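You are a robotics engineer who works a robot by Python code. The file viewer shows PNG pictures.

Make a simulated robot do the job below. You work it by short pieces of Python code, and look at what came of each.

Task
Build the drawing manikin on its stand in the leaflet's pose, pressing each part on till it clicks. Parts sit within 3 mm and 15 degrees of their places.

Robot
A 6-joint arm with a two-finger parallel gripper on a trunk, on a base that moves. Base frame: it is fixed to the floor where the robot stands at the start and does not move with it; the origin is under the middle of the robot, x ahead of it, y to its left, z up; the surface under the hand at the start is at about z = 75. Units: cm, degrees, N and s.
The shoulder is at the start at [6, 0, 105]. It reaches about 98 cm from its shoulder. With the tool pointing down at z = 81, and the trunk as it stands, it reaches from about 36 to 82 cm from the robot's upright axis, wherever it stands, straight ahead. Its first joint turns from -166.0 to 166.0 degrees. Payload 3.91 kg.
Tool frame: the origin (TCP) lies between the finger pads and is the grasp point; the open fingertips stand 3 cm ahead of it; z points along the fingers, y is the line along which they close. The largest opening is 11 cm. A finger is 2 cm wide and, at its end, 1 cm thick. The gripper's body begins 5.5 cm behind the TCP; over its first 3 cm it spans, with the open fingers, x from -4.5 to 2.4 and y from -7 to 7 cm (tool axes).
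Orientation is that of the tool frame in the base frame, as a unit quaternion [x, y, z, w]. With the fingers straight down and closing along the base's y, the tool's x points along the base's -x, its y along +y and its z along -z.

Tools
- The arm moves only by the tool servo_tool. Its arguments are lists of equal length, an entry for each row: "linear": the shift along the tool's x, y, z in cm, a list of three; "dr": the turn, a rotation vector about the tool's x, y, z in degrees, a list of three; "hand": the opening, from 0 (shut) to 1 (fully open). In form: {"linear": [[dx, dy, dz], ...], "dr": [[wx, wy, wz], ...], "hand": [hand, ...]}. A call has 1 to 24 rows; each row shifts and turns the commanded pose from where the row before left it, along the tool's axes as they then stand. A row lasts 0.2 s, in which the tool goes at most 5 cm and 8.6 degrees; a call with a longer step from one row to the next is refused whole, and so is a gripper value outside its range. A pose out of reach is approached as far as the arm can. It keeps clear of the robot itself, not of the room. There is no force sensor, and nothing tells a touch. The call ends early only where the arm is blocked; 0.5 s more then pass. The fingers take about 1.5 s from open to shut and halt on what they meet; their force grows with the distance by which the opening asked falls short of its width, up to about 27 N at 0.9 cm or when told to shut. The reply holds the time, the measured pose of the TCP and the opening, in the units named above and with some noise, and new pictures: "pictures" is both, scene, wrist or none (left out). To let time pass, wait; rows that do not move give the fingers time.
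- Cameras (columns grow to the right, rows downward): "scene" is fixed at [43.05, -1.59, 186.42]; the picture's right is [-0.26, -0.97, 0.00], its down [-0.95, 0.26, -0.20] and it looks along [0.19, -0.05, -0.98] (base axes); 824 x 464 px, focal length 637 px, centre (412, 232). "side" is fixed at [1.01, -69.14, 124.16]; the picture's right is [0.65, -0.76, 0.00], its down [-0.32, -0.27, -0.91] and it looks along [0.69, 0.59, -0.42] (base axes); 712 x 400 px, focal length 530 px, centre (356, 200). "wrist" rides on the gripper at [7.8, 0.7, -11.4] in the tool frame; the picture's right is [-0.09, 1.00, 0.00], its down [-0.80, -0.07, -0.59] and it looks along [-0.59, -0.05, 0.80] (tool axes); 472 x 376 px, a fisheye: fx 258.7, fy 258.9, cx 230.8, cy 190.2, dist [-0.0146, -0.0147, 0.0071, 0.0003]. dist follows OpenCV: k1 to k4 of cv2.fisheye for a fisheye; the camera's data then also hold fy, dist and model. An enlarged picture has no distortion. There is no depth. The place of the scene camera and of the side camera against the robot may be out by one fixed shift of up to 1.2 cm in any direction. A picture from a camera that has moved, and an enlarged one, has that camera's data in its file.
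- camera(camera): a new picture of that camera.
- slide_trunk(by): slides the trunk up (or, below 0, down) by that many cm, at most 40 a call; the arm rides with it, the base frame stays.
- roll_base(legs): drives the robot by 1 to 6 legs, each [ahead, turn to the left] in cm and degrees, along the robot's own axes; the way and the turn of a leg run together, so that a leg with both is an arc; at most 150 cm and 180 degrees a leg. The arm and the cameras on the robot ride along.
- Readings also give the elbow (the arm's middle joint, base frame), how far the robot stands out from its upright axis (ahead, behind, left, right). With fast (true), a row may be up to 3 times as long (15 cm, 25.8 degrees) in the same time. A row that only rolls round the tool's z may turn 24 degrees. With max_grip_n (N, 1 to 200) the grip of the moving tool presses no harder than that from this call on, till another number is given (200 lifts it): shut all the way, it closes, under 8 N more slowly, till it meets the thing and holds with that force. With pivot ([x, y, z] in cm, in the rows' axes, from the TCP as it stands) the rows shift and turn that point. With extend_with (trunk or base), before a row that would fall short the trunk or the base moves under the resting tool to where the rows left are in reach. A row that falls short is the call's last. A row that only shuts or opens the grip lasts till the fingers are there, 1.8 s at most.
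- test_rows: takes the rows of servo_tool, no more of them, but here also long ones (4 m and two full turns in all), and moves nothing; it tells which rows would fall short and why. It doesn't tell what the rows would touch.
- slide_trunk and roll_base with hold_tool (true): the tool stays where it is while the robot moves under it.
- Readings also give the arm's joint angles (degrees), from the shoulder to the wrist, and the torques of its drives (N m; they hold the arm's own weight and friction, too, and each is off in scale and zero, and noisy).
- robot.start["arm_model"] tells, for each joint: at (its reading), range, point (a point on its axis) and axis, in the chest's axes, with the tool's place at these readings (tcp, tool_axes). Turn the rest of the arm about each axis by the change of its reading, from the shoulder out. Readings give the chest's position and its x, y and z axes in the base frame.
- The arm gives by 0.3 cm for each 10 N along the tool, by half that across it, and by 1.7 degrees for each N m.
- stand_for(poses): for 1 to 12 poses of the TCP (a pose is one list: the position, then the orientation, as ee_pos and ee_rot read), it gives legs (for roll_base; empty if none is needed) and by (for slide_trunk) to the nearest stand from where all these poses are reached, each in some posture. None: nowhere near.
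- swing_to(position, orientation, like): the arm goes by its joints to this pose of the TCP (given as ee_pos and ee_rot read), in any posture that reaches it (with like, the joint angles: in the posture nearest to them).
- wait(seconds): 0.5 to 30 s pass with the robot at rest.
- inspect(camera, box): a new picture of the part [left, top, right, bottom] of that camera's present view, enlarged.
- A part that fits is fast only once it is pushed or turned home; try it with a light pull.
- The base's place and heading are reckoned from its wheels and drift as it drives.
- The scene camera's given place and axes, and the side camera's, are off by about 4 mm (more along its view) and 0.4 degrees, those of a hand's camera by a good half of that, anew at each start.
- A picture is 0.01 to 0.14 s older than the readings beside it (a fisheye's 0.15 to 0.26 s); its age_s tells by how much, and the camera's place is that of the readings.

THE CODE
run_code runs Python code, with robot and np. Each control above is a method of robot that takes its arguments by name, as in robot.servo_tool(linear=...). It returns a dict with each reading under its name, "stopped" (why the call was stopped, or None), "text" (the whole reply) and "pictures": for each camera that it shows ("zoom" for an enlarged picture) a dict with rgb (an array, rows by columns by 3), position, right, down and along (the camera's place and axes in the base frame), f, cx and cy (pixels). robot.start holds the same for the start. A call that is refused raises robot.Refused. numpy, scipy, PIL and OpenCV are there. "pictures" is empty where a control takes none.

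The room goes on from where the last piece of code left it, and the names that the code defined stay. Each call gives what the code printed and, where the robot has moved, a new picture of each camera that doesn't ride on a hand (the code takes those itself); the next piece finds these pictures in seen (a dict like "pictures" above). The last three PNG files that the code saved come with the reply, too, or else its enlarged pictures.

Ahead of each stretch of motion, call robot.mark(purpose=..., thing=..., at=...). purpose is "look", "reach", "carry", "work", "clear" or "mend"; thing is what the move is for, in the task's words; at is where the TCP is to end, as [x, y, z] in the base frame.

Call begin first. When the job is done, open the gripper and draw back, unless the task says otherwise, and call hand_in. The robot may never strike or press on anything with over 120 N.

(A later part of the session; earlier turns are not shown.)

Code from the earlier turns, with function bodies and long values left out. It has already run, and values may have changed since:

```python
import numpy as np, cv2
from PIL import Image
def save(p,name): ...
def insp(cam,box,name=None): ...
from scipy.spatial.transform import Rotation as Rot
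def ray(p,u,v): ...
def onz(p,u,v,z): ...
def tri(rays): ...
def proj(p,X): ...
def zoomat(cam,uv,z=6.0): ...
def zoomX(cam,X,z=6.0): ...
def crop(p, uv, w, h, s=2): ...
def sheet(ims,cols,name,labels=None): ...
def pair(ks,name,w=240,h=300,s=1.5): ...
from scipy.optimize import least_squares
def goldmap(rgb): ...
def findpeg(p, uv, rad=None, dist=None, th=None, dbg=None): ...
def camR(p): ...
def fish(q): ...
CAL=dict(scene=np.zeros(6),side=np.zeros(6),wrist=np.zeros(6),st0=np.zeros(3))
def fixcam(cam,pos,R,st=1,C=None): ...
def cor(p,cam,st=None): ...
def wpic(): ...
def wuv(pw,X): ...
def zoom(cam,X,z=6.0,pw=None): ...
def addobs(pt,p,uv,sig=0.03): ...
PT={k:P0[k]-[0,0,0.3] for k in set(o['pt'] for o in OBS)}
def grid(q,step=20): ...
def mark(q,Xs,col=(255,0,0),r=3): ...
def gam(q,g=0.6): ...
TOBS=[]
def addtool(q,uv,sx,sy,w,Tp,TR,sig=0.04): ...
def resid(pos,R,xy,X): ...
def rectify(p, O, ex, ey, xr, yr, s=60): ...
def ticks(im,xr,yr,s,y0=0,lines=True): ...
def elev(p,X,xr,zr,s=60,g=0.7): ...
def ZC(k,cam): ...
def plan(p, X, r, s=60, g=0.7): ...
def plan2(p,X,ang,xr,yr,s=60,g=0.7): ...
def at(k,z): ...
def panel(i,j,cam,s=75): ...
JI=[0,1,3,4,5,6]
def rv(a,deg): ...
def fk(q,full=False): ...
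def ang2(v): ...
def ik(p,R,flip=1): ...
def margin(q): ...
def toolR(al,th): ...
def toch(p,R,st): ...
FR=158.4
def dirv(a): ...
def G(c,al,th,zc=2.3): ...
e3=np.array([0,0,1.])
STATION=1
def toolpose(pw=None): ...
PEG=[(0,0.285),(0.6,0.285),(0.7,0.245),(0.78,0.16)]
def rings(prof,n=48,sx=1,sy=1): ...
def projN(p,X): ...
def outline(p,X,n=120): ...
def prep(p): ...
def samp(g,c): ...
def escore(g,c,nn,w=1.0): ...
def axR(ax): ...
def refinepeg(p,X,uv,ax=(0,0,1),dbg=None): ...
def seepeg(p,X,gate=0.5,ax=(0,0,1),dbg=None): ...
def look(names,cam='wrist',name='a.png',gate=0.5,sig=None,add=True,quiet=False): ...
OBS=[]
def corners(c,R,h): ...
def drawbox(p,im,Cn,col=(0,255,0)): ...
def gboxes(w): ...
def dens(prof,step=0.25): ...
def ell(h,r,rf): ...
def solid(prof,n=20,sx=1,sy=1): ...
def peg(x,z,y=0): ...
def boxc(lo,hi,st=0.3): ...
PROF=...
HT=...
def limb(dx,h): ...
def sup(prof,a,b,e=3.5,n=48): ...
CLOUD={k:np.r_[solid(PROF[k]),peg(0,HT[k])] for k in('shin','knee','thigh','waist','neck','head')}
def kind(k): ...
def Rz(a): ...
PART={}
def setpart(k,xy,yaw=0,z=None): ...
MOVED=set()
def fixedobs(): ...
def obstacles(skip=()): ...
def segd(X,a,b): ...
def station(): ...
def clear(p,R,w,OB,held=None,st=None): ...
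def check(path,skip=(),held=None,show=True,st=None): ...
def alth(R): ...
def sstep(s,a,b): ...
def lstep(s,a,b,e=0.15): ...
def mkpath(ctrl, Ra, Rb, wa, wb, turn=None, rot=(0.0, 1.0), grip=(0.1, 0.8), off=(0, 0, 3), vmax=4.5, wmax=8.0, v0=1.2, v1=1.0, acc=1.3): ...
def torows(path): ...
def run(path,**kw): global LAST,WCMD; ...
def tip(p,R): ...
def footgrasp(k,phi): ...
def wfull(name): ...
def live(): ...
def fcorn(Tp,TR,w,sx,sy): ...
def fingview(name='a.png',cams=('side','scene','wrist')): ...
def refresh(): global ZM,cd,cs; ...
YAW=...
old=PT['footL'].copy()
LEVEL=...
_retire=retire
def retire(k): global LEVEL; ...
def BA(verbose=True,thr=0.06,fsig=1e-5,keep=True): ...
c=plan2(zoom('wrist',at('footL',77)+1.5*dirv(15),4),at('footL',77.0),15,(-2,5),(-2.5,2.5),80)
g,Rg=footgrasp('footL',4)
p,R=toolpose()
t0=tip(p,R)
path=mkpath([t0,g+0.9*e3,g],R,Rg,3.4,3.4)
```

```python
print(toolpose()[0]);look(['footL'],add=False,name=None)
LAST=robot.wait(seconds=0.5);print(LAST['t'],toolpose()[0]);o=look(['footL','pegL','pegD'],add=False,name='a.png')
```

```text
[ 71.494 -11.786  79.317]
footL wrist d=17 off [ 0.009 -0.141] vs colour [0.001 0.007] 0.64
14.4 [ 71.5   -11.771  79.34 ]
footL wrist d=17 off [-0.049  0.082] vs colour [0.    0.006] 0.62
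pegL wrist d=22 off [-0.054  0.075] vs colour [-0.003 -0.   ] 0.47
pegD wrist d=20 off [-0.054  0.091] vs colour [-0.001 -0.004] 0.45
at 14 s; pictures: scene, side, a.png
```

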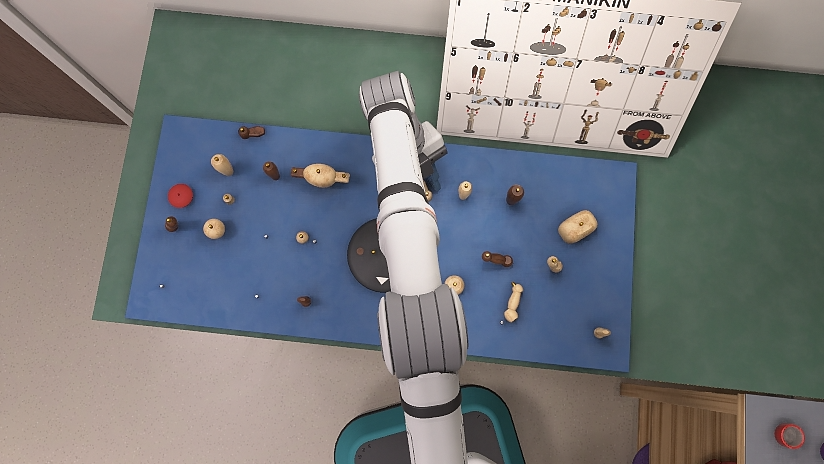

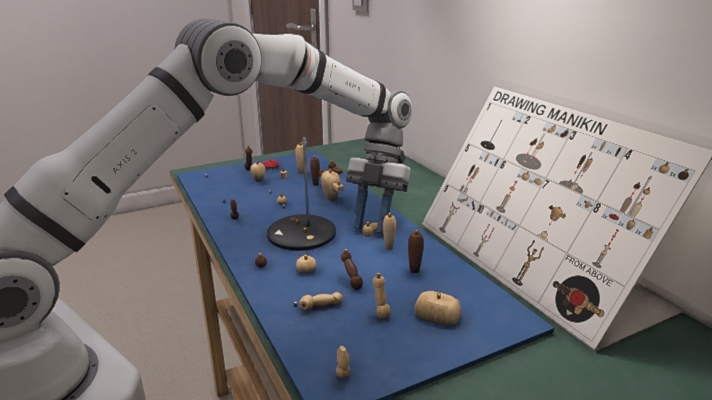

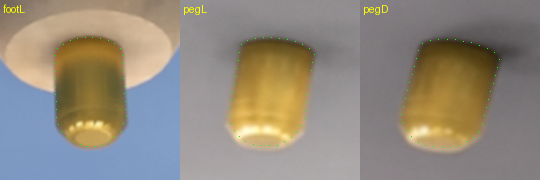

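```python
print(len(OBS));OBS=[o for o in OBS if not(o['cam']=='wrist' and o['pos'][0]>70)];print(len(OBS))
for o in TOBS[-6:]:
    if o['cam']!='wrist': o['sig']=0.08
look(live(),name='b.png');look(['footL'],'side',name=None);look(['footL'],'scene',name=None)
E=BA(thr=0.045);refresh();print({k:round(float(v[0][2]),2) for k,v in PART.items()})
FV=fingview()
```

```text
70
62
pegD wrist d=20 off [-0.054  0.091] vs colour [-0.001 -0.004] 0.45
footL wrist d=17 off [-0.049  0.082] vs colour [-0.     0.006] 0.61
pegL wrist d=22 off [-0.054  0.075] vs colour [-0.003 -0.   ] 0.46
footL side d=100 off [0.003 0.022] vs colour [-0.005  0.001] 0.56
footL scene d=111 off [ 0.018 -0.025] vs colour [-0.005  0.054] 0.57
scene [ 0.474 -0.471 -1.386] [-0.028  0.208  0.222] rms 0.008
side [ 0.677 -0.09   0.002] [ 0.034 -0.395  0.022] rms 0.006
wrist [ 0.03  -0.009 -0.504] [-0.105 -0.11   0.043] rms 0.012
st0 [-0.031 -0.09 ] 0.143 fing [0.971 2.992 0.071 0.048 0.008] fs% [0. 0. 0.] cost 13.5 pegL [61.072 -4.477 77.727]
   74 tool side [0.065 0.042]
   76 tool side [0.031 0.052]
{'footL': 75.98, 'footD': 75.98, 'shinL': 75.96, 'shinD': 75.97, 'kneeL': 75.99, 'kneeD': 76.0, 'thighL': 75.95, 'thighD': 75.95, 'pelvis': 75.99, 'waist': 75.99, 'chest': 75.97, 'neck': 75.98, 'head': 75.97, 'upD': 75.91, 'foreD': 75.96, 'foreL': 75.95, 'beret': 75.74, 'handD': 75.74, 'handL': 75.74, 'upL': 76.74}
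side {(1, 1): [564.6, 265.4], (1, -1): [202.9, 197.1], (-1, 1): [501.2, 263.6], (-1, -1): [133.7, 194.0]}
scene {(1, 1): [455.5, 50.6], (1, -1): [137.5, 262.1], (-1, 1): [566.6, 175.1], (-1, -1): [245.8, 389.3]}
wrist {(1, 1): [541.0, 82.4], (1, -1): [142.7, 115.7], (-1, 1): [547.1, 269.9], (-1, -1): [175.0, 299.0]}
at 14 s; pictures: b.png, a.png
```

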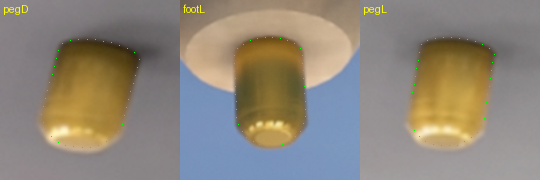

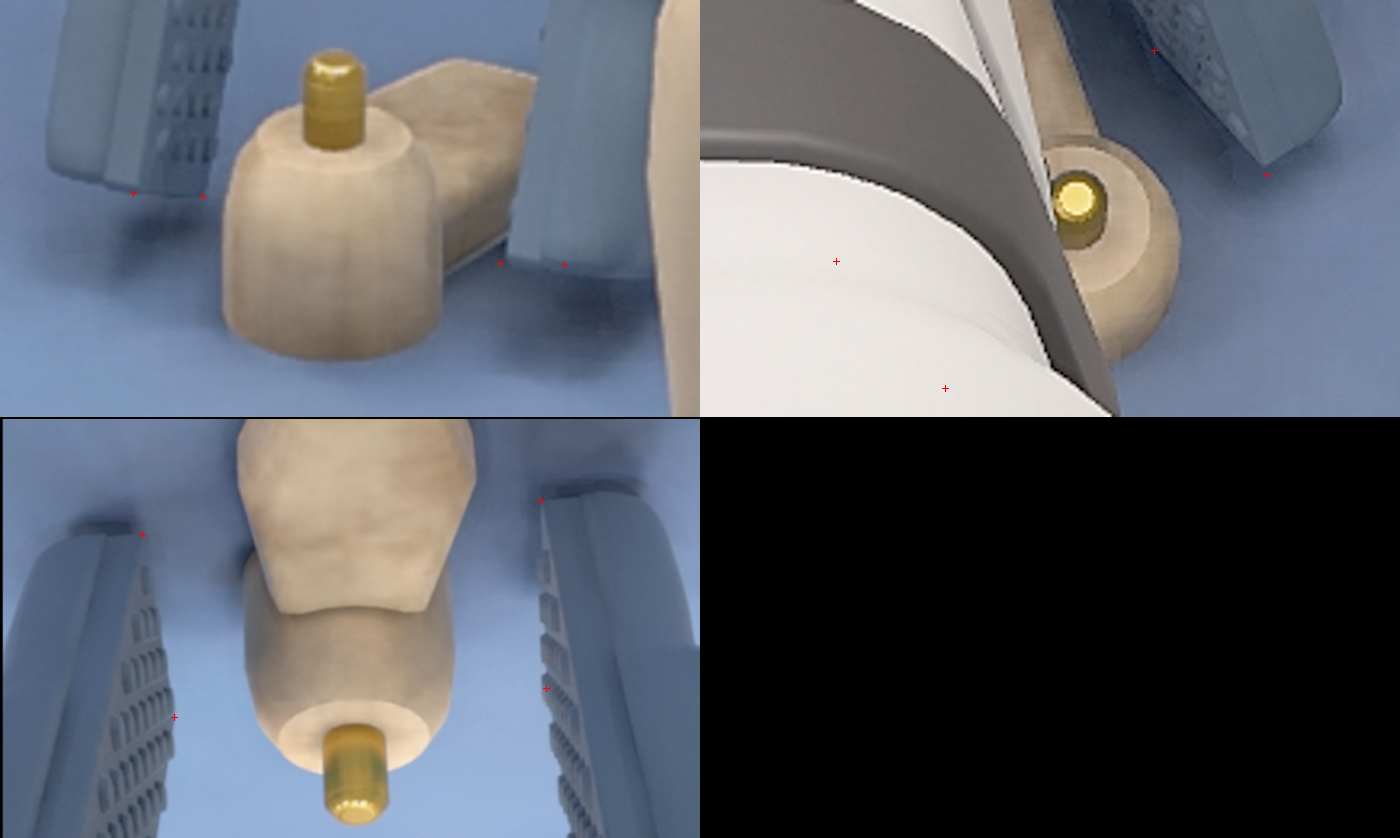

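```python
Q,Tp,TR,w=FV
for i,uv,sx,sy in [(0,(203,198),1,-1),(0,(137,192),-1,-1),(0,(506,263),-1,1),(1,(566,168),-1,1)]:
    addtool(Q[i],uv,sx,sy,w,Tp,TR,0.03)
E=BA(False);refresh();ZM=float(np.median([v[0][2] for k,v in PART.items() if k in YAW]));print(ZM)
def settle():
    global LAST
    LAST=robot.wait(seconds=0.5);return toolpose()
def footgrasp(k,phi):
    b,Rp=PART[k];hd=np.degrees(np.arctan2(Rp[1,0],Rp[0,0]));R=toolR(hd+phi,27);return b+0.1*dirv(hd+phi)+0.62*e3,R
g,Rg=footgrasp('footL',4);p,R=toolpose();print(g-tip(p,R))
path=[(p,R,3.4),(g-3*R[:,2],R,2.9),(g-3*R[:,2],R,0.0)]
run(path);p,R=settle();print(p-path[-1][0],LAST['gripper_width'])
look(['footL'],add=False,name=None);look(['footL'],'side',add=False,name=None);look(['footL'],'scene',add=False,name=None)
save(gam(zoom('side',g)),'b.png');save(zoom('wrist',g,4),'c.png')
```

```text
75.97250279503064
[-0.219 -0.056 -0.07 ]
t 15.1 at [ 71.32  -11.779  79.25 ] err [ 0.039  0.047 -0.02 ] ang [-0.53  0.14 -0.06] w 1.86 chest z 87.95 q [  7.4  48.9  69.1 -12.1  86.7 157. ] tau [ -0.62 -19.21  -5.76  -0.08   0.81   0.04]
[ 0.049  0.05  -0.011] 1.85
footL wrist d=16 off [-0.027 -0.006] vs colour [-0.001  0.01 ] 0.62
footL side d=100 off [ 0.011 -0.065] vs colour [ 0.016 -0.004] 0.53
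footL scene d=110 off [-0.025 -0.044] vs colour [-0.003  0.048] 0.64
at 16 s; pictures: scene, side, b.png, c.png
```

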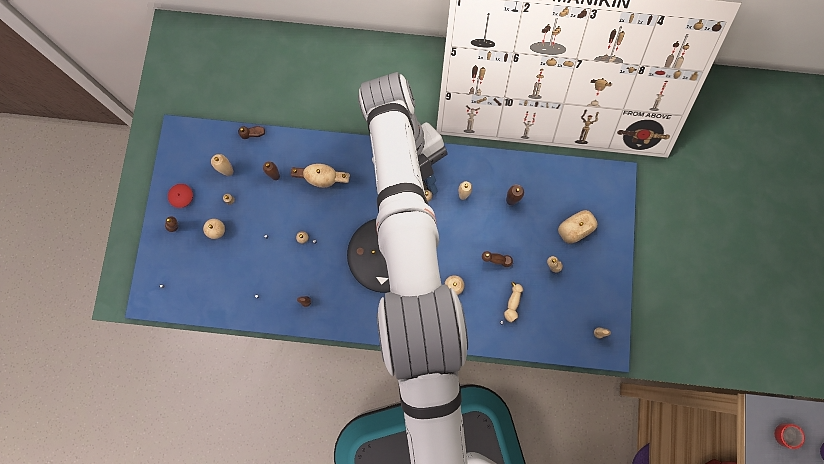

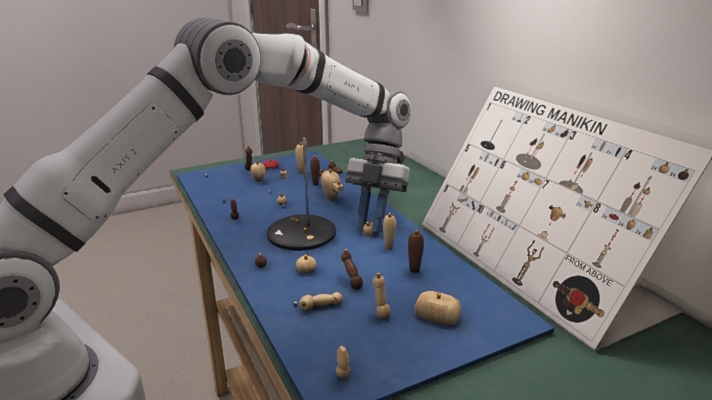

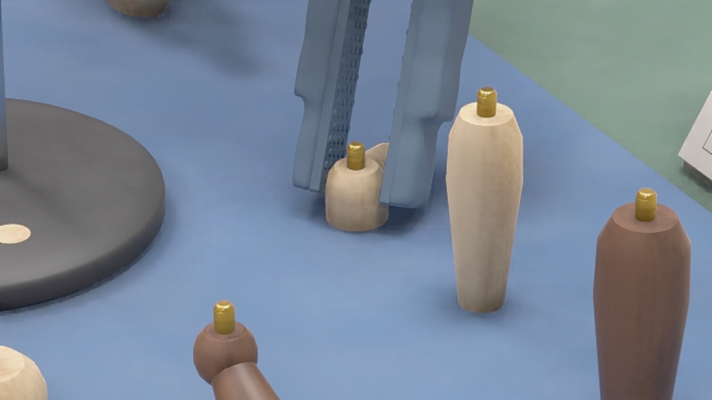

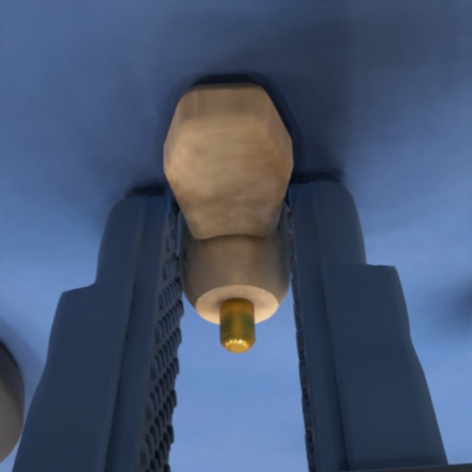

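```python
def ring1(prof,n=48,sx=1,sy=1): return rings(prof,n,sx,sy)
def pegS(x,z): return rings(PEG,32)+[x,0,z]
def limbS(dx,h):
    a=np.array([0,0,1.0]);b=np.array([dx,0,h-0.75]);L=np.linalg.norm(b-a)
    return [('ball',rings(PROF['ball'])),('tball',rings(PROF['tball'])+[dx,0,h-1.5]),('~shaft',rings([(0.8,0.62),(L/2,0.88 if dx>2 else 0.8),(L-0.6,0.62)])@axR(b-a).T+a),('peg',pegS(dx,h))]
SOL={k:[('body',rings(PROF[k])),('peg',pegS(0,HT[k]))] for k in('foot','shin','knee','thigh','waist','neck','head')}
toe=np.array([(x,s*y,z) for x,y in[(0.7,0.62),(2.27,0.97),(3.35,0.62),(3.52,0.42)] for s in(1,-1) for z in(0.1,0.95)])
SOL['foot'].append(('toe',toe))
SOL['up']=limbS(3.83,4.5);SOL['fore']=limbS(1.55,6.0)
SOL['beret']=[('body',rings(PROF['beret']))];SOL['hand']=[('ball',rings(PROF['tball'])),('palm',rings(PROF['palm'],48,1.17,0.66))]
SOL['pelvis']=[('body',sup(PROF['pelvis'],3.45,2.15)),('peg',pegS(0,3))]
SOL['chest']=[('~body',rings(PROF['chest'],48,2.95,1.95)),('peg',pegS(0,6)),('peg',pegS(4.2,4.7)),('peg',pegS(-4.2,4.7))]
def silh(p,Xw,step):
    uv=projN(p,Xw);i=cv2.convexHull(uv.astype(np.float32),returnPoints=False)[:,0];i=np.r_[i,i[:1]];h=uv[i]
    L=np.r_[0,np.cumsum(np.linalg.norm(np.diff(h,axis=0),axis=1))];t=np.arange(0,L[-1],step)
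    X=np.stack([np.interp(t,L,Xw[i,j]) for j in range(3)],1);c=projN(p,X);tg=np.roll(c,-1,0)-np.roll(c,1,0);tg/=np.linalg.norm(tg,axis=1)[:,None]+1e-9
    nn=np.c_[tg[:,1],-tg[:,0]];nn*=np.sign(((c-c.mean(0))*nn).sum(1))[:,None];return X,c,nn,h
def hidden(o,X,tool,w):
    if tool is None: return np.zeros(len(X),bool)
    Tp,TR=tool;oo=TR.T@(o-Tp);D=(X-Tp)@TR-oo;hid=np.zeros(len(X),bool)
    for n,c,R,h in gboxes(w)[:5]:
        h=h+0.04
        if n=='body': c=np.array([0,0,-7.]);h=np.array([2.45,5.4,1.5])
        with np.errstate(all='ignore'): t1=(c-h-oo)/D;t2=(c+h-oo)/D
        a=np.minimum(t1,t2).max(1);b=np.maximum(t1,t2).min(1);hid|=(a<b)&(a<1.02)&(b>0)
    return hid
def fitpart(k,pose,pics,tool=None,w=None,sp=0.3,sr=(3,3,8),name='a.png',rad=(0.22,0.12,0.07,0.05,0.05),only=None,sol=None,quiet=False,size=3.6,piv=None,extra=None):
    b0,R0=pose;b,R=b0.copy(),R0.copy();sol=sol or SOL[kind(k)];w=LAST['gripper_width'] if w is None else w
    piv=np.array([0,0,HT[kind(k)]/2]) if piv is None else np.asarray(piv,float);c0=b0+R0@piv
    for rr in rad:
        Js=[];es=[];ws=[];draw=[];cen=b+R@piv
        for p in pics:
            g=prep(p);s=p['f']/((cen-p['position'])@p['along']);H,W=g.shape[:2];SS=[silh(p,X@R.T+b,0.08*s) for n,X in sol];dd=[]
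            for j,(n,_) in enumerate(sol):
                X,c,nn,h=SS[j]
                if n[0]=='~' or (only and n not in only): continue
                ok=(c[:,0]>6)&(c[:,0]<W-6)&(c[:,1]>6)&(c[:,1]<H-6)&~hidden(p['position'],X,tool,w)
                for j2,(n2,X2) in enumerate(sol):
                    if j2==j: continue
                    if n=='peg':
                        ax=R[:,2];v=p['position']-X.mean(0)
                        if v@ax>0.15*np.linalg.norm(v): continue
                    ok&=np.array([cv2.pointPolygonTest(SS[j2][3].astype(np.float32),(float(a),float(bb)),True)<-0.04*s for a,bb in c])
                if not ok.any(): continue
                X,c,nn=X[ok],c[ok],nn[ok];t=np.arange(-rr*s-1,rr*s+1.01,0.25);hw=max(0.9,0.015*s)
                A=samp(g,(c[:,None]+(t+hw)[None,:,None]*nn[:,None]).reshape(-1,2))-samp(g,(c[:,None]+(t-hw)[None,:,None]*nn[:,None]).reshape(-1,2))
                M=np.linalg.norm(A,axis=1).reshape(len(c),-1);Mw=M*np.exp(-0.5*(t/(rr*s*1.2))**2);i=Mw.argmax(1);m=M[np.arange(len(c)),i];good=(i>0)&(i<len(t)-1)&(m>0.025)
                q=X-p['position'];z=q@p['along'];Ju=(np.outer(nn[:,0],p['right'])+np.outer(nn[:,1],p['down'])-np.outer(((q@p['right'])*nn[:,0]+(q@p['down'])*nn[:,1])/z,p['along']))
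                J=np.c_[Ju,np.cross(X-cen,Ju)];e=t[i]*z/p['f'];wt=np.minimum(m/0.12,1)*(1.0 if p['cam']=='wrist' else 0.6)*(0.4 if n=='toe' else 1)
                Js.append(J[good]);es.append(e[good]);ws.append(wt[good]);dd.append((c,(c+t[i][:,None]*nn)[good]))
            draw.append(dd)
        J=np.concatenate(Js);e=np.concatenate(es);wt=np.concatenate(ws);P=np.diag(1/np.r_[np.broadcast_to(sp,3),np.radians(sr)]**2);x0=np.r_[cen-c0,Rot.from_matrix(R@R0.T).as_rotvec()];x=np.zeros(6)
        for it in range(8):
            r=e-J@x;ww=wt/(1+(r/max(0.02,rr/5))**2)/0.07**2;Hs=(J.T*ww)@J+P;x=np.linalg.solve(Hs,(J.T*ww)@e-P@x0)
        R=Rot.from_rotvec(x[3:]).as_matrix()@R;b=cen+x[:3]-R@piv
    sd_=np.sqrt(np.diag(np.linalg.inv(Hs)))
    if not quiet: print(k,'fit base',b,'shift',b-b0,'turn',np.degrees(Rot.from_matrix(R@R0.T).as_rotvec()).round(1),'tilt',np.degrees(R[:2,2]).round(1),'yaw %.1f'%np.degrees(np.arctan2(R[1,0],R[0,0])),'sd',sd_[:3].round(2),np.degrees(sd_[3:]).round(1),'med|e| %.3f'%np.median(np.abs(r)))
    if name:
        ims=[]
        for p,dd in zip(pics,draw):
            cen=b+R@piv;s=p['f']/((cen-p['position'])@p['along']);W=int(2*size*s);q=crop(p,proj(p,cen),W,W,480/W);im=gam(q,0.7)['rgb'].copy();kk=q['f']/p['f']
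            for c,f_ in dd:
                for a in (c-[p['cx'],p['cy']])*kk+[q['cx'],q['cy']]: cv2.circle(im,(int(a[0]),int(a[1])),0,(0,255,0),-1)
            if extra is not None:
                for a in projN(q,np.array(extra)): cv2.drawMarker(im,(int(a[0]),int(a[1])),(255,0,0),cv2.MARKER_CROSS,7,1)
            ims.append(im)
        sheet(ims,len(ims),name)
    return b,R
def views(X,cams=('wrist','side','scene'),wz=4.0):
    return [zoom(c,X,wz if c=='wrist' else 6) for c in cams]
T=toolpose();b,Rp=PART['footL']
pose=fitpart('footL',(b,Rp),views(b+e3),T,size=2.8)
print(b)
```

```text
footL fit base [ 69.951 -12.313  76.023] shift [ 0.054 -0.014  0.046] turn [-1.2 -0.3  1.7] tilt [-0.3  1.2] yaw 17.0 sd [0.02 0.01 0.01] [0.7 0.6 0.6] med|e| 0.009
[ 69.897 -12.299  75.976]
at 16 s; pictures: a.png
```

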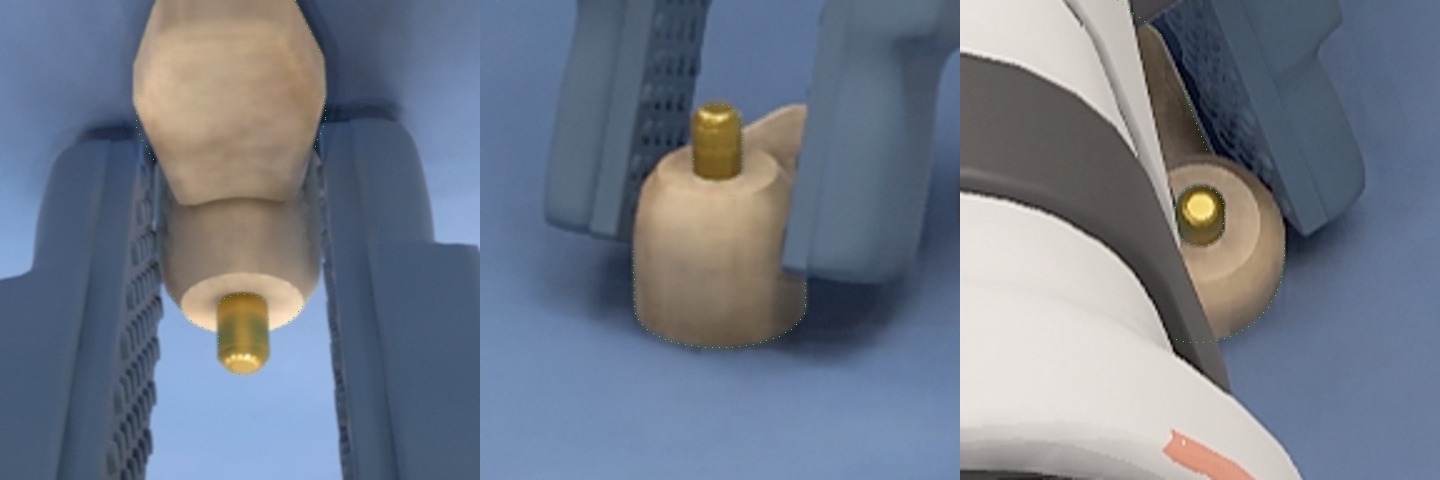

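```python
HELD=None
def hold(k,pose,T):
    global HELD
    HELD=dict(k=k,b=T[1].T@(pose[0]-T[0]),R=T[1].T@pose[1]);MOVED.add(k)
    if k in PART: del PART[k]
    print('in hand',HELD['b'])
def heldcloud(): return CLOUD[kind(HELD['k'])]@HELD['R'].T+HELD['b']
def heldpose(T=None):
    T=T or toolpose();return T[0]+T[1]@HELD['b'],T[1]@HELD['R']
def toolfor(b,Rp):
    R=Rp@HELD['R'].T;return b-R@HELD['b'],R
def seat(k): return PT[k]-[0,0,0.34]
hold('footL',pose,T);retire('footL');del PT['footL']
tgt=seat('pegL');ph,Rh=toolfor(tgt+1.35*e3,Rz(FR));print(tgt,alth(Rh));t1=tip(ph,Rh);t0=tip(*T)
for ctrl in ([t0,t0+[0,0,6],t0+[-3,-4,12],[56,-17,90],t1+[-5,-3,7],t1+[-0.6,0,2.5],t1],
             [t0,t0+[0,0,6],t0+[-3,-5,13],[54,-19,91],t1+[-7,-3,8],t1+[-1,0,2.5],t1]):
    path=mkpath(ctrl,T[1],Rh,0,0,turn=143,rot=(0.08,0.85))
    check([(a,b,1.85) for a,b,c in path][2:],held=heldcloud())
pf,_=toolfor(tgt,Rz(FR));check([(pf,Rh,1.85),(pf,Rh,2.7)])
```

```text
in hand [0.17  0.042 3.553]
[61.063 -4.464 77.378] (np.float64(160.47105043097164), np.float64(27.177539976486585))
clear: {'tip': (0.4, 'rod', 20), 'finger': (1.44, 'rod', 20), 'body': (1.16, 'rod', 20), 'body2': (2.53, 'rod', 20), 'cam': (1.53, 'rod', 8), 'camarm': (2.98, 'rod', 8), 'wrist': (4.94, 'rod', 20), 'held': (0.87, 'pegs', 20)} rows 20
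  q min [  1  -1  69 -36  16  35] max [  8  45 132 -13  90 154] end [  1  10 131 -36  16  51] max step [ 3  4  5  6  5 10]
clear: {'tip': (0.4, 'rod', 21), 'finger': (1.44, 'rod', 21), 'body': (1.16, 'rod', 21), 'body2': (2.53, 'rod', 21), 'cam': (2.39, 'rod', 8), 'camarm': (3.8, 'rod', 8), 'wrist': (4.94, 'rod', 21), 'held': (0.87, 'pegs', 21)} rows 21
  q min [  1  -4  69 -36  16  32] max [  9  45 133 -13  91 155] end [  1  10 131 -36  16  51] max step [3 5 5 6 5 9]
clear: {'tip': (0.1, 'stand', 1), 'finger': (1.44, 'rod', 0), 'body': (1.16, 'rod', 0), 'body2': (2.53, 'rod', 0), 'wrist': (4.92, 'rod', 0)} rows 1
  q min [  1  12 132 -41  14  56] max [  1  12 132 -41  14  56] end [  1  12 132 -41  14  56] max step [0 0 0 0 0 0]
at 16 s; pictures: none, as the robot has not moved
```

```python
ctrl=[t0,t0+[0,0,6],t0+[-3,-5.5,14],[54,-20,91.5],t1+[-7,-3,8],t1+[-1.2,0,2.5],t1]
path=mkpath(ctrl,T[1],Rh,0,0,turn=143,rot=(0.08,0.85));check([(a,b,1.85) for a,b,c in path][2:],held=heldcloud())
robot.mark(purpose='carry',thing='light foot',at=pf.round(2).tolist())
run(path);T=settle();print(T[0]-ph)
look(live(),name='b.png');E=BA(thr=0.05);refresh()
pose=fitpart('footL',heldpose(T),views(heldpose(T)[0]+0.5*e3),T,size=3.2,extra=[seat('pegL'),seat('pegL')+0.78*e3]);print(pose[0]-seat('pegL'))
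```

```text
clear: {'tip': (0.4, 'rod', 21), 'finger': (1.44, 'rod', 21), 'body': (1.16, 'rod', 21), 'body2': (2.53, 'rod', 21), 'cam': (3.27, 'rod', 8), 'camarm': (4.6, 'rod', 8), 'wrist': (4.94, 'rod', 21), 'held': (0.87, 'pegs', 21)} rows 21
  q min [  1  -4  69 -36  16  31] max [ 10  45 134 -13  91 155] end [  1  10 131 -36  16  51] max step [ 3  5  5  7  5 10]
t 20.8 at [59.884 -3.982 81.491] err [ 0.203 -0.021 -0.476] ang [-0.06 -0.15  0.07] w 1.85 chest z 87.95 q [  0.8  11.2 130.9 -37.9  15.1  53.3] tau [ -0.61 -10.01  -4.74   0.01  -0.26   0.08]
[ 0.202 -0.027 -0.444]
kneeL wrist d=18 off [-0.126  0.038] vs colour [-0.     0.007] 0.53
pegD wrist d=17 off [0.008 0.045] vs colour [-0.001  0.004] 0.5
upD wrist d=17 off [ 0.191 -0.017] vs colour [ 0.012 -0.008] 0.46
kneeD wrist d=8 off [0.218 0.191] vs colour [0.012 0.012] 0.43
waist wrist d=14 off [0.164 0.035] vs colour [0.003 0.01 ] 0.56
scene [ 0.304 -0.406 -0.846] [0.032 0.187 0.361] rms 0.01
side [ 0.267 -0.153  0.152] [ 0.103 -0.255  0.013] rms 0.007
wrist [ 0.068  0.039 -0.759] [-0.143 -0.154  0.148] rms 0.014
st0 [-0.067 -0.038] 0.112 fing [0.964 2.881 0.09  0.094 0.038] fs% [ 0. -0.  0.] cost 23.3 pegL [61.107 -4.411 77.799]
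   26 kneeD scene [-0.002 -0.057]
   74 tool side [0.07  0.014]
   79 tool side [0.059 0.065]
   80 tool side [0.046 0.035]
   81 tool side [0.061 0.078]
footL fit base [61.152 -4.451 78.401] shift [-0.123  0.042  0.113] turn [-0.5  0.  -0.3] tilt [-0.1  0.6] yaw 158.1 sd [0.03 0.03 0.03] [1.3 0.9 1. ] med|e| 0.010
[ 0.044 -0.039  0.942]
at 21 s; pictures: scene, side, b.png, a.png
```

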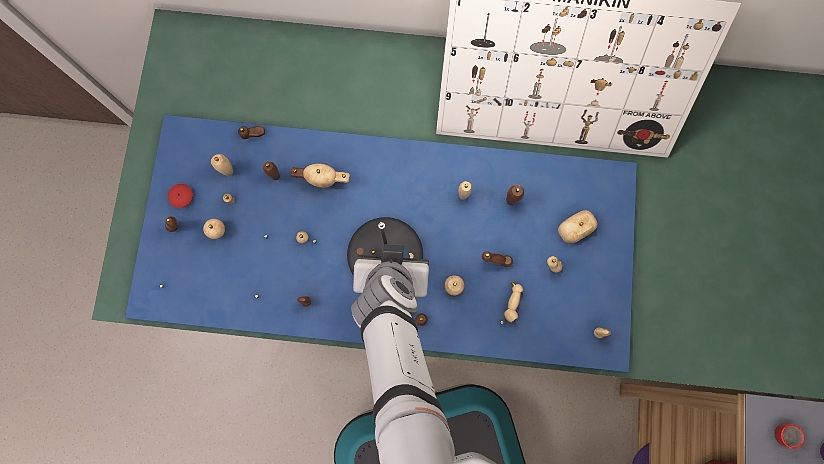

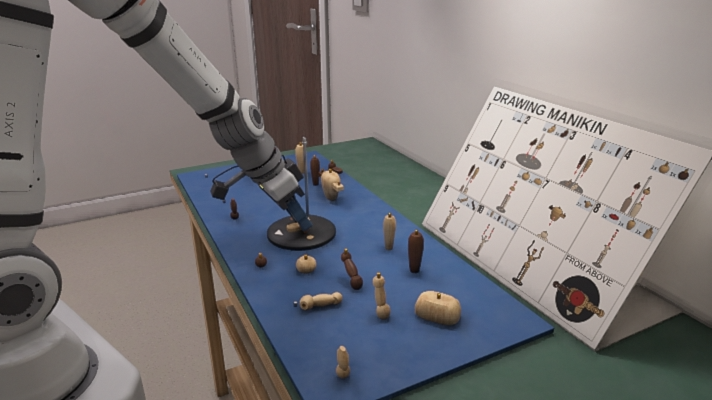

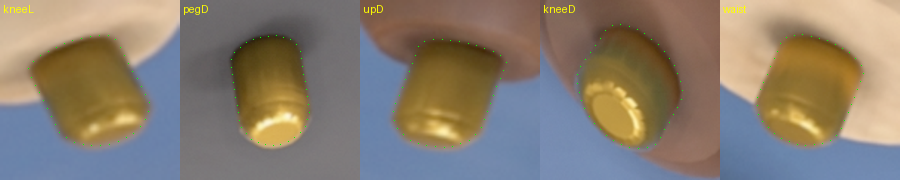

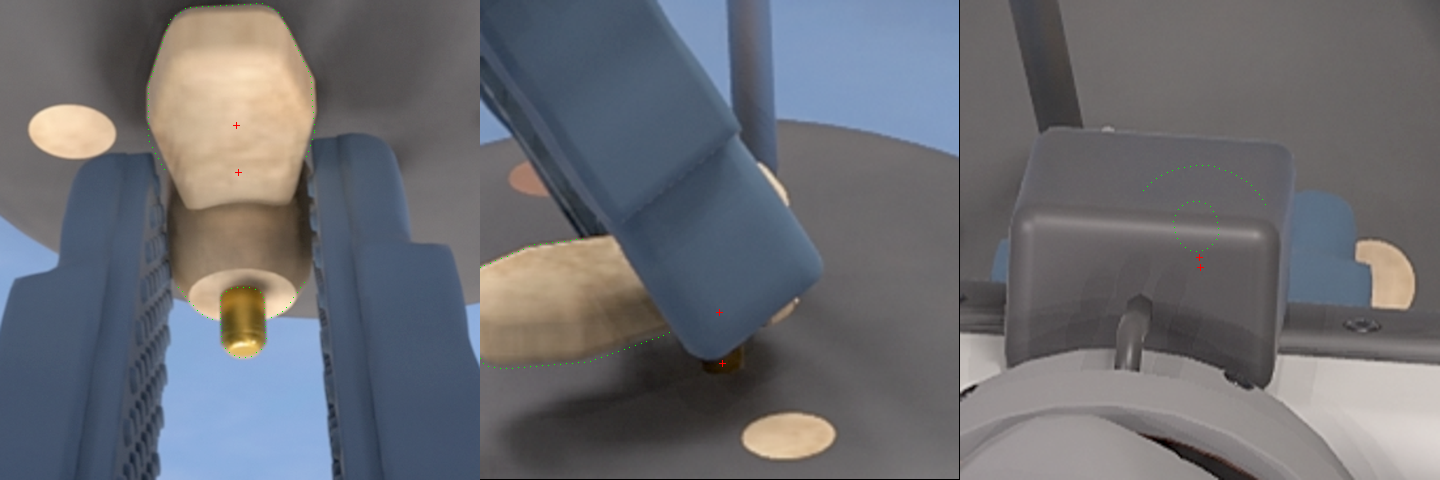

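```python
E=BA(fsig=0.02,keep=False,thr=0.05)
Tp,TR=T;w=LAST['gripper_width']
print(LAST['ee_pos'],Tp)
p=zoom('side',tip(Tp,TR));q=crop(p,proj(p,tip(Tp,TR)),180,150,5)
im=gam(mark(q,[fcorn(Tp,TR,w,a,b) for a in(1,-1) for b in(1,-1)]+[seat('pegL'),seat('pegL')+0.78*e3]))['rgb'].copy()
for n,c,R,h in gboxes(w)[:4:2]: drawbox(q,im,corners(c,R,h)@TR.T+Tp)
Image.fromarray(im).save('a.png')
for i,o in enumerate(OBS):
    if o['cam']=='wrist': print(i,o['pt'],o['xy'].round(2),E[i])
```

```text
scene [ 0.331 -0.341 -0.103] [-0.063  0.233  0.265] rms 0.007
side [ 0.449 -0.218  0.124] [ 0.042 -0.37   0.042] rms 0.007
wrist [-0.008  0.008 -0.781] [-0.091 -0.018  0.091] rms 0.013
st0 [-0.021 -0.076] 0.143 fing [0.962 2.962 0.082 0.083 0.   ] fs% [1.317 0.407 0.854] cost 15.7 pegL [61.096 -4.451 77.744]
   74 tool side [0.055 0.003]
   79 tool side [0.07  0.029]
   80 tool side [0.051 0.001]
   81 tool side [0.066 0.043]
   82 tool scene [-0.005 -0.061]
[59.85, -3.97, 81.47] [59.883 -3.988 81.523]
40 pegD [ 0.31 -0.01] [0.002 0.008]
41 pegL [ 0.23 -0.03] [-0.011  0.013]
42 kneeD [ 0.22 -0.25] [ 0.007 -0.013]
43 waist [ 0.06 -0.14] [-0.012 -0.011]
44 upD [-0.08 -0.05] [-0.009  0.025]
45 head [0.79 0.16] [ 0.003 -0.015]
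46 foreD [0.91 0.21] [0.024 0.02 ]
47 thighD [-0.25  0.01] [-0.01  -0.008]
48 shinL [-0.06  0.05] [-0.007  0.003]
49 pegD [ 0.33 -0.15] [ 0.003 -0.008]
50 foreD [0.99 0.09] [-0.018 -0.002]
51 upD [-0.11 -0.22] [0.023 0.042]
52 pelvis [-0.5  -0.17] [-0.006 -0.006]
53 head [0.85 0.04] [-0.027 -0.008]
54 kneeD [ 0.23 -0.46] [0.02  0.003]
55 foreL [-0.4  -0.28] [ 0.011 -0.009]
56 pegL [ 0.24 -0.17] [0.003 0.008]
57 waist [ 0.05 -0.32] [ 0.007 -0.019]
62 pegD [-0.64  0.06] [ 0.013 -0.005]
63 footL#22 [ 0.   -0.05] [ 0.006 -0.012]
64 pegL [-0.44  0.09] [ 0.001 -0.001]
67 kneeL [ 0.92 -0.18] [ 0.004 -0.004]
68 pegD [ 0.23 -0.2 ] [ 0.002 -0.005]
69 upD [-0.86  0.03] [-0.017  0.004]
70 kneeD [-0.72 -0.92] [-0.004  0.003]
71 waist [-0.77 -0.29] [0.005 0.008]
at 21 s; pictures: a.png
```

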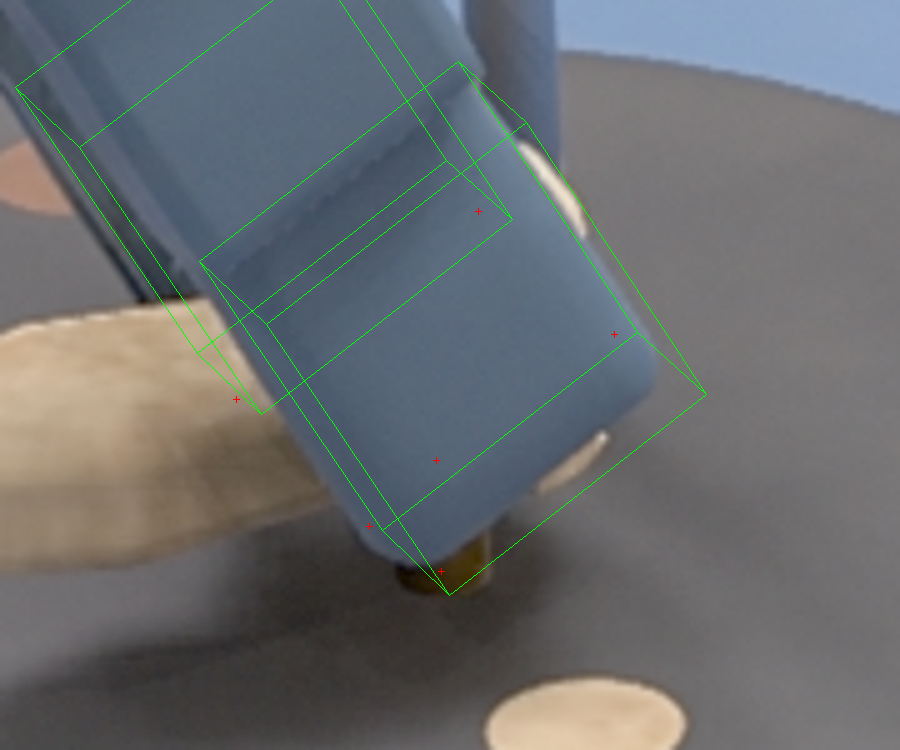

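```python
def cor(p,cam,st=None):
    st=STATION if st is None else st
    pos,R=fixcam(cam,np.array(p['position'],float),camR(p),st)
    q=dict(p);q['position']=pos;q['right'],q['down'],q['along']=R[:,0],R[:,1],R[:,2];q['raw']=(np.array(p['position'],float),camR(p));q['cam']=cam;q['st']=st
    q['fk']=1+CAL['fs'][['scene','side','wrist'].index(cam)];q['f']=p['f']*q['fk']
    return q
def addobs(pt,p,uv,sig=0.03):
    f=p['f']/p['fk'];OBS.append(dict(pt=pt,cam=p['cam'],xy=np.array([(uv[0]-p['cx'])/f,(uv[1]-p['cy'])/f]),pos=p['raw'][0],R=p['raw'][1],st=p['st'],sig=sig))
def addtool(q,uv,sx,sy,w,Tp,TR,sig=0.04):
    f=q['f']/q['fk'];TOBS.append(dict(cam=q['cam'],xy=np.array([(uv[0]-q['cx'])/f,(uv[1]-q['cy'])/f]),pos=q['raw'][0],R=q['raw'][1],st=q['st'],sx=sx,sy=sy,w=w,Tp=Tp,TR=TR,sig=sig))
BA.__defaults__=(True,0.06,0.012,True)
E=BA(thr=0.08);refresh();ZM=float(np.median([v[0][2] for k,v in PART.items() if k in YAW]));print(ZM)
print('foot moved by recalibration',PT['footL#22']-[0,0,2.15]-np.array([69.897,-12.299,75.976]))
d=PT['footL#22']-[0,0,2.15]-np.array([69.897,-12.299,75.976]);HELD['b']=HELD['b']+toolR(19.3,27).T@d;print(HELD['b'])
print('by grasp',heldpose(T)[0]-seat('pegL'))
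pose=fitpart('footL',heldpose(T),views(heldpose(T)[0]+0.5*e3,('wrist','side')),T,size=3.2,extra=[seat('pegL'),seat('pegL')+0.78*e3]);print(pose[0]-seat('pegL'))
```

```text
scene [ 0.35  -0.363 -0.32 ] [-0.054  0.225  0.27 ] rms 0.007
side [ 0.465 -0.183  0.106] [ 0.044 -0.361  0.04 ] rms 0.007
wrist [-0.005  0.008 -0.782] [-0.093 -0.023  0.094] rms 0.013
st0 [-0.023 -0.075] 0.142 fing [0.963 2.96  0.082 0.085 0.002] fs% [1.08  0.337 0.819] cost 16.2 pegL [61.095 -4.449 77.744]
75.9771097763265
foot moved by recalibration [0.018 0.026 0.012]
[0.188 0.023 3.53 ]
by grasp [ 0.148 -0.053  0.896]
footL fit base [61.157 -4.485 78.346] shift [-0.087  0.017  0.046] turn [-0.4  0.2 -0.1] tilt [0.  0.4] yaw 158.3 sd [0.04 0.03 0.03] [1.3 0.9 1. ] med|e| 0.011
[ 0.061 -0.036  0.942]
at 21 s; pictures: a.png
```

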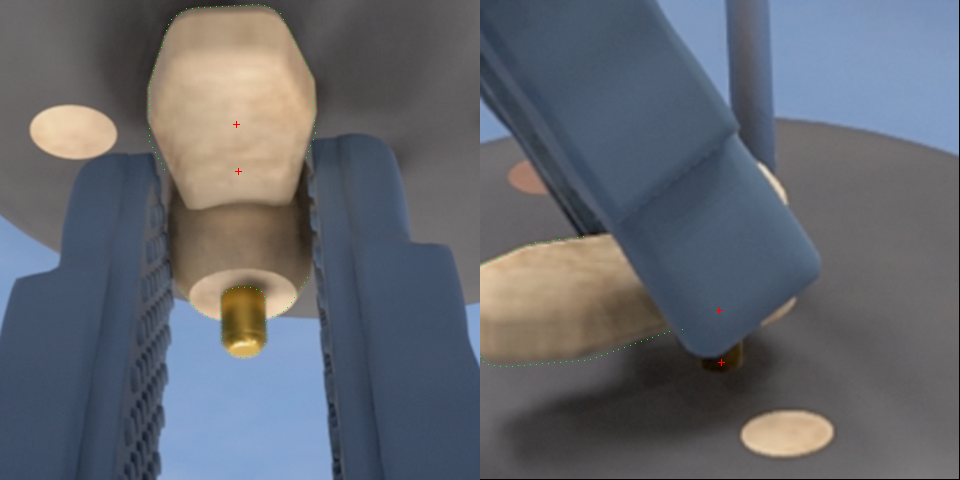

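```python
hold('footL',((pose[0]*2+heldpose(T)[0])/3,pose[1]),T)
def rel(ds,w=0.0,**kw):
    # shifts in base axes, one row each
    p,R=toolpose();path=[(p,R,w)]
    for d in ds: path.append((path[-1][0]+np.asarray(d,float),R,w))
    run(path,**kw);return path[-1][0]
def state(k,tg,cams=('wrist','side'),name='a.png',size=3.2):
    T=toolpose();hp=heldpose(T);print('hand says',hp[0]-tg)
    pose=fitpart(k,hp,views(hp[0]+0.5*e3,cams),T,size=size,extra=[tg],name=name);print('part  says',pose[0]-tg);return pose
tg=seat('pegL');d=tg-heldpose(T)[0];print(d)
robot.mark(purpose='work',thing='light foot',at=(T[0]+d).round(2).tolist())
c=rel([[d[0],d[1],-0.08],[0,0,-0.35],[0,0,d[2]+0.43-0.25+0.25]]);T=settle();print(T[0]-c,np.array(LAST['joint torques'])[JI])
pose=state('footL',tg)
```

```text
in hand [0.226 0.014 3.477]
[-0.09   0.042 -0.927]
t 22.4 at [59.761 -4.063 80.901] err [-0.032 -0.117  0.305] ang [-0.04 -0.07 -0.  ] w 1.85 chest z 87.95 q [  0.8  12.  131.4 -41.   14.2  56.5] tau [-1.17 -9.75 -4.49 -0.06 -0.51  0.09]
[-0.024 -0.12   0.343] [-0.71 -9.8  -4.64 -0.05 -0.28  0.02]
hand says [-0.021 -0.123  0.345]
footL fit base [61.072 -4.585 77.751] shift [-0.003 -0.013  0.002] turn [-0.3 -0.2 -0.1] tilt [-0.3  0.8] yaw 158.2 sd [0.03 0.03 0.03] [1.3 0.8 1. ] med|e| 0.011
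part  says [-0.024 -0.136  0.347]
at 23 s; pictures: scene, side, a.png
```

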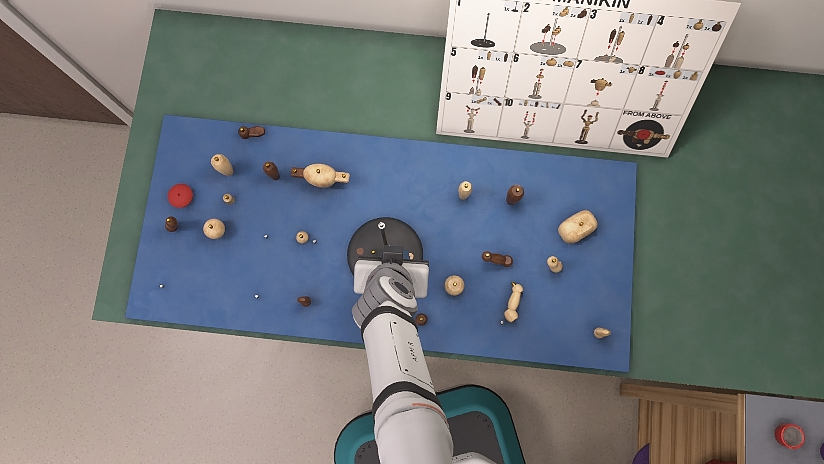

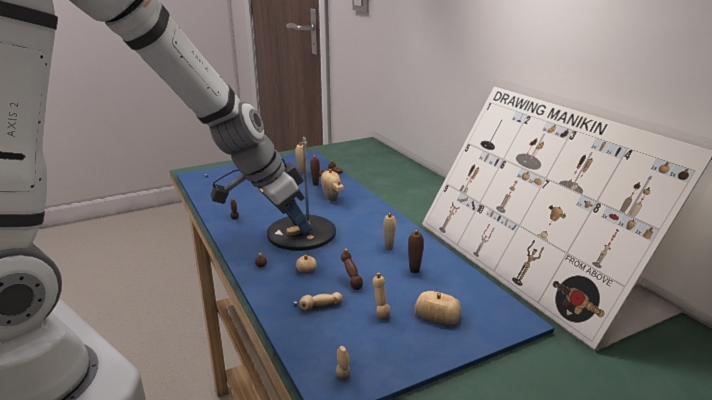

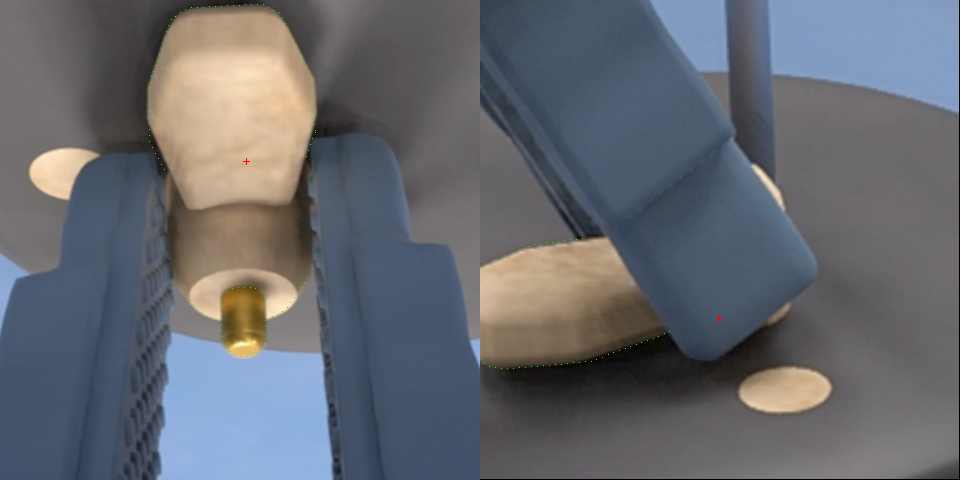

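```python
c=rel([[0.02,0.07,-0.3],[0,0,-0.25]]);T=settle();print(T[0]-c,np.array(LAST['joint torques'])[JI])
pose=state('footL',tg)
```

```text
t 23.5 at [59.764 -4.007 80.57 ] err [-0.024 -0.011  0.181] ang [-0.28 -0.03 -0.1 ] w 1.85 chest z 87.96 q [  0.6  12.3 131.6 -43.7  14.   59.5] tau [-3.48 -8.01 -3.69  0.21 -0.94  0.07]
[-0.027 -0.017  0.18 ] [-3.28 -7.66 -3.63  0.08 -0.88  0.16]
hand says [-0.028 -0.09  -0.022]
footL fit base [60.987 -4.529 77.424] shift [-0.08   0.009  0.042] turn [-0.3  0.6 -0.4] tilt [0.5 1.1] yaw 157.8 sd [0.04 0.03 0.03] [1.3 0.8 1. ] med|e| 0.011
part  says [-0.108 -0.08   0.02 ]
at 24 s; pictures: scene, side, a.png
```

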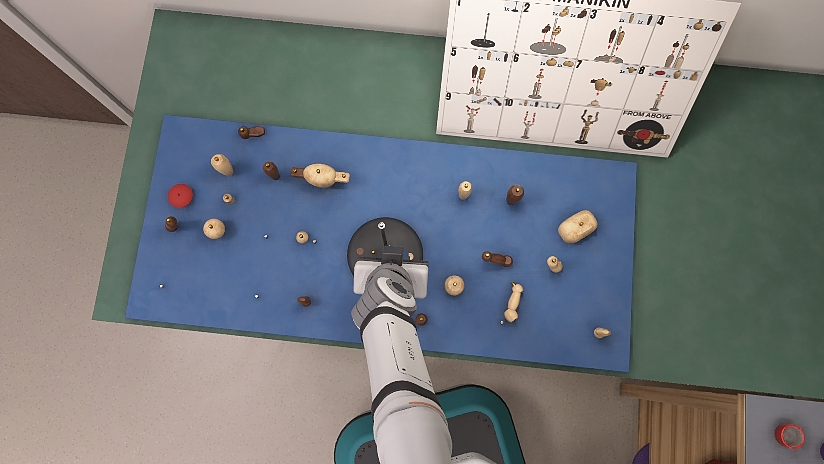

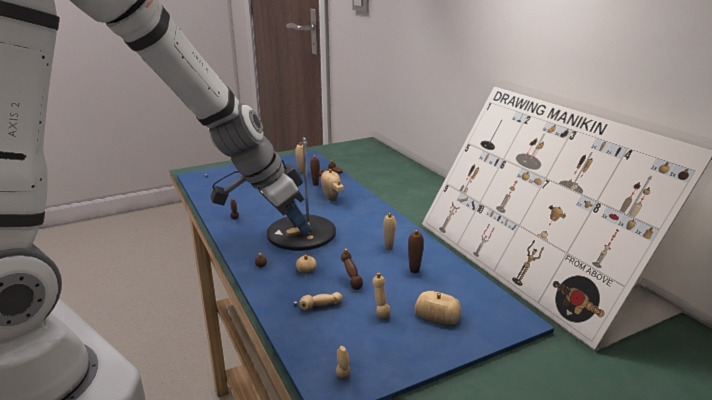

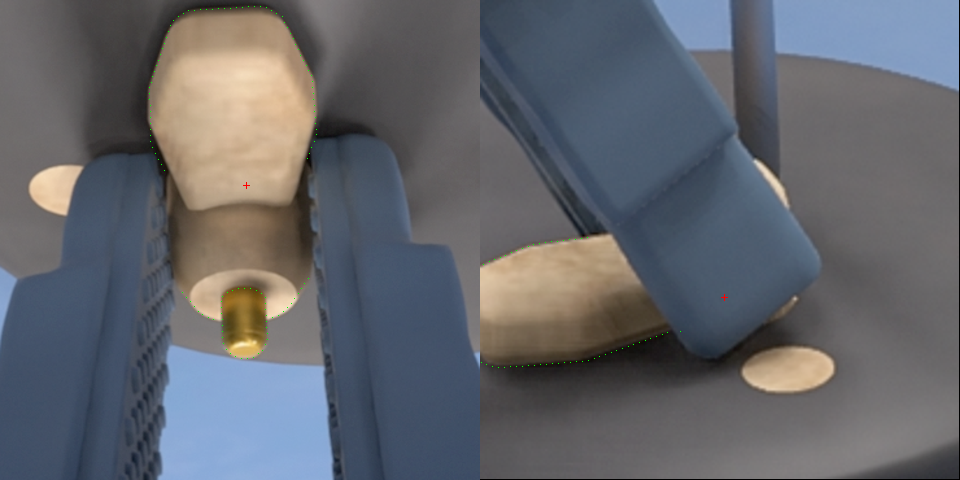

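```python
def tau(): return np.array(LAST['joint torques'])[JI]
def force(t0,X=None,t=None):
    # force of the room on the hand, from the change of the drive torques
    p,R=toolpose();st=station();q=np.array(LAST['joint angles'])[JI];_,_,P,A=fk(q,True);X=(tip(p,R) if X is None else X)-[st[0],st[1],st[3]]
    J=np.array([np.cross(A[i],X-P[i]) for i in range(6)])/100;w=np.array([1,1,1.3,2,2,2.])
    return -np.linalg.lstsq(J*w[:,None],((tau() if t is None else t)-t0)*w,rcond=None)[0]
TAU0=np.array([-0.7,-9.9,-4.66,-0.03,-0.3,0.06]);print(force(TAU0))
c=rel([[0,-0.08,-0.25]]);T=settle();print(T[0]-c,'F',force(TAU0))
pose=state('footL',tg)
```

```text
[-1.241 -4.849  4.84 ]
t 24.4 at [59.716 -3.974 80.533] err [-0.045  0.118  0.214] ang [ 0.12 -0.43  0.08] w 1.85 chest z 87.96 q [  0.7  12.3 131.7 -44.7  13.6  60.4] tau [-0.96 -6.45 -1.73  0.22  0.41  0.05]
[-0.05   0.123  0.219] F [ 1.399 -0.588  6.457]
hand says [-0.053 -0.037 -0.044]
footL fit base [60.978 -4.477 77.394] shift [-0.064  0.009  0.035] turn [-0.1  0.7 -0.3] tilt [0.1 0.8] yaw 158.0 sd [0.04 0.03 0.03] [1.3 0.9 1. ] med|e| 0.011
part  says [-0.117 -0.028 -0.01 ]
at 25 s; pictures: scene, side, a.png
```

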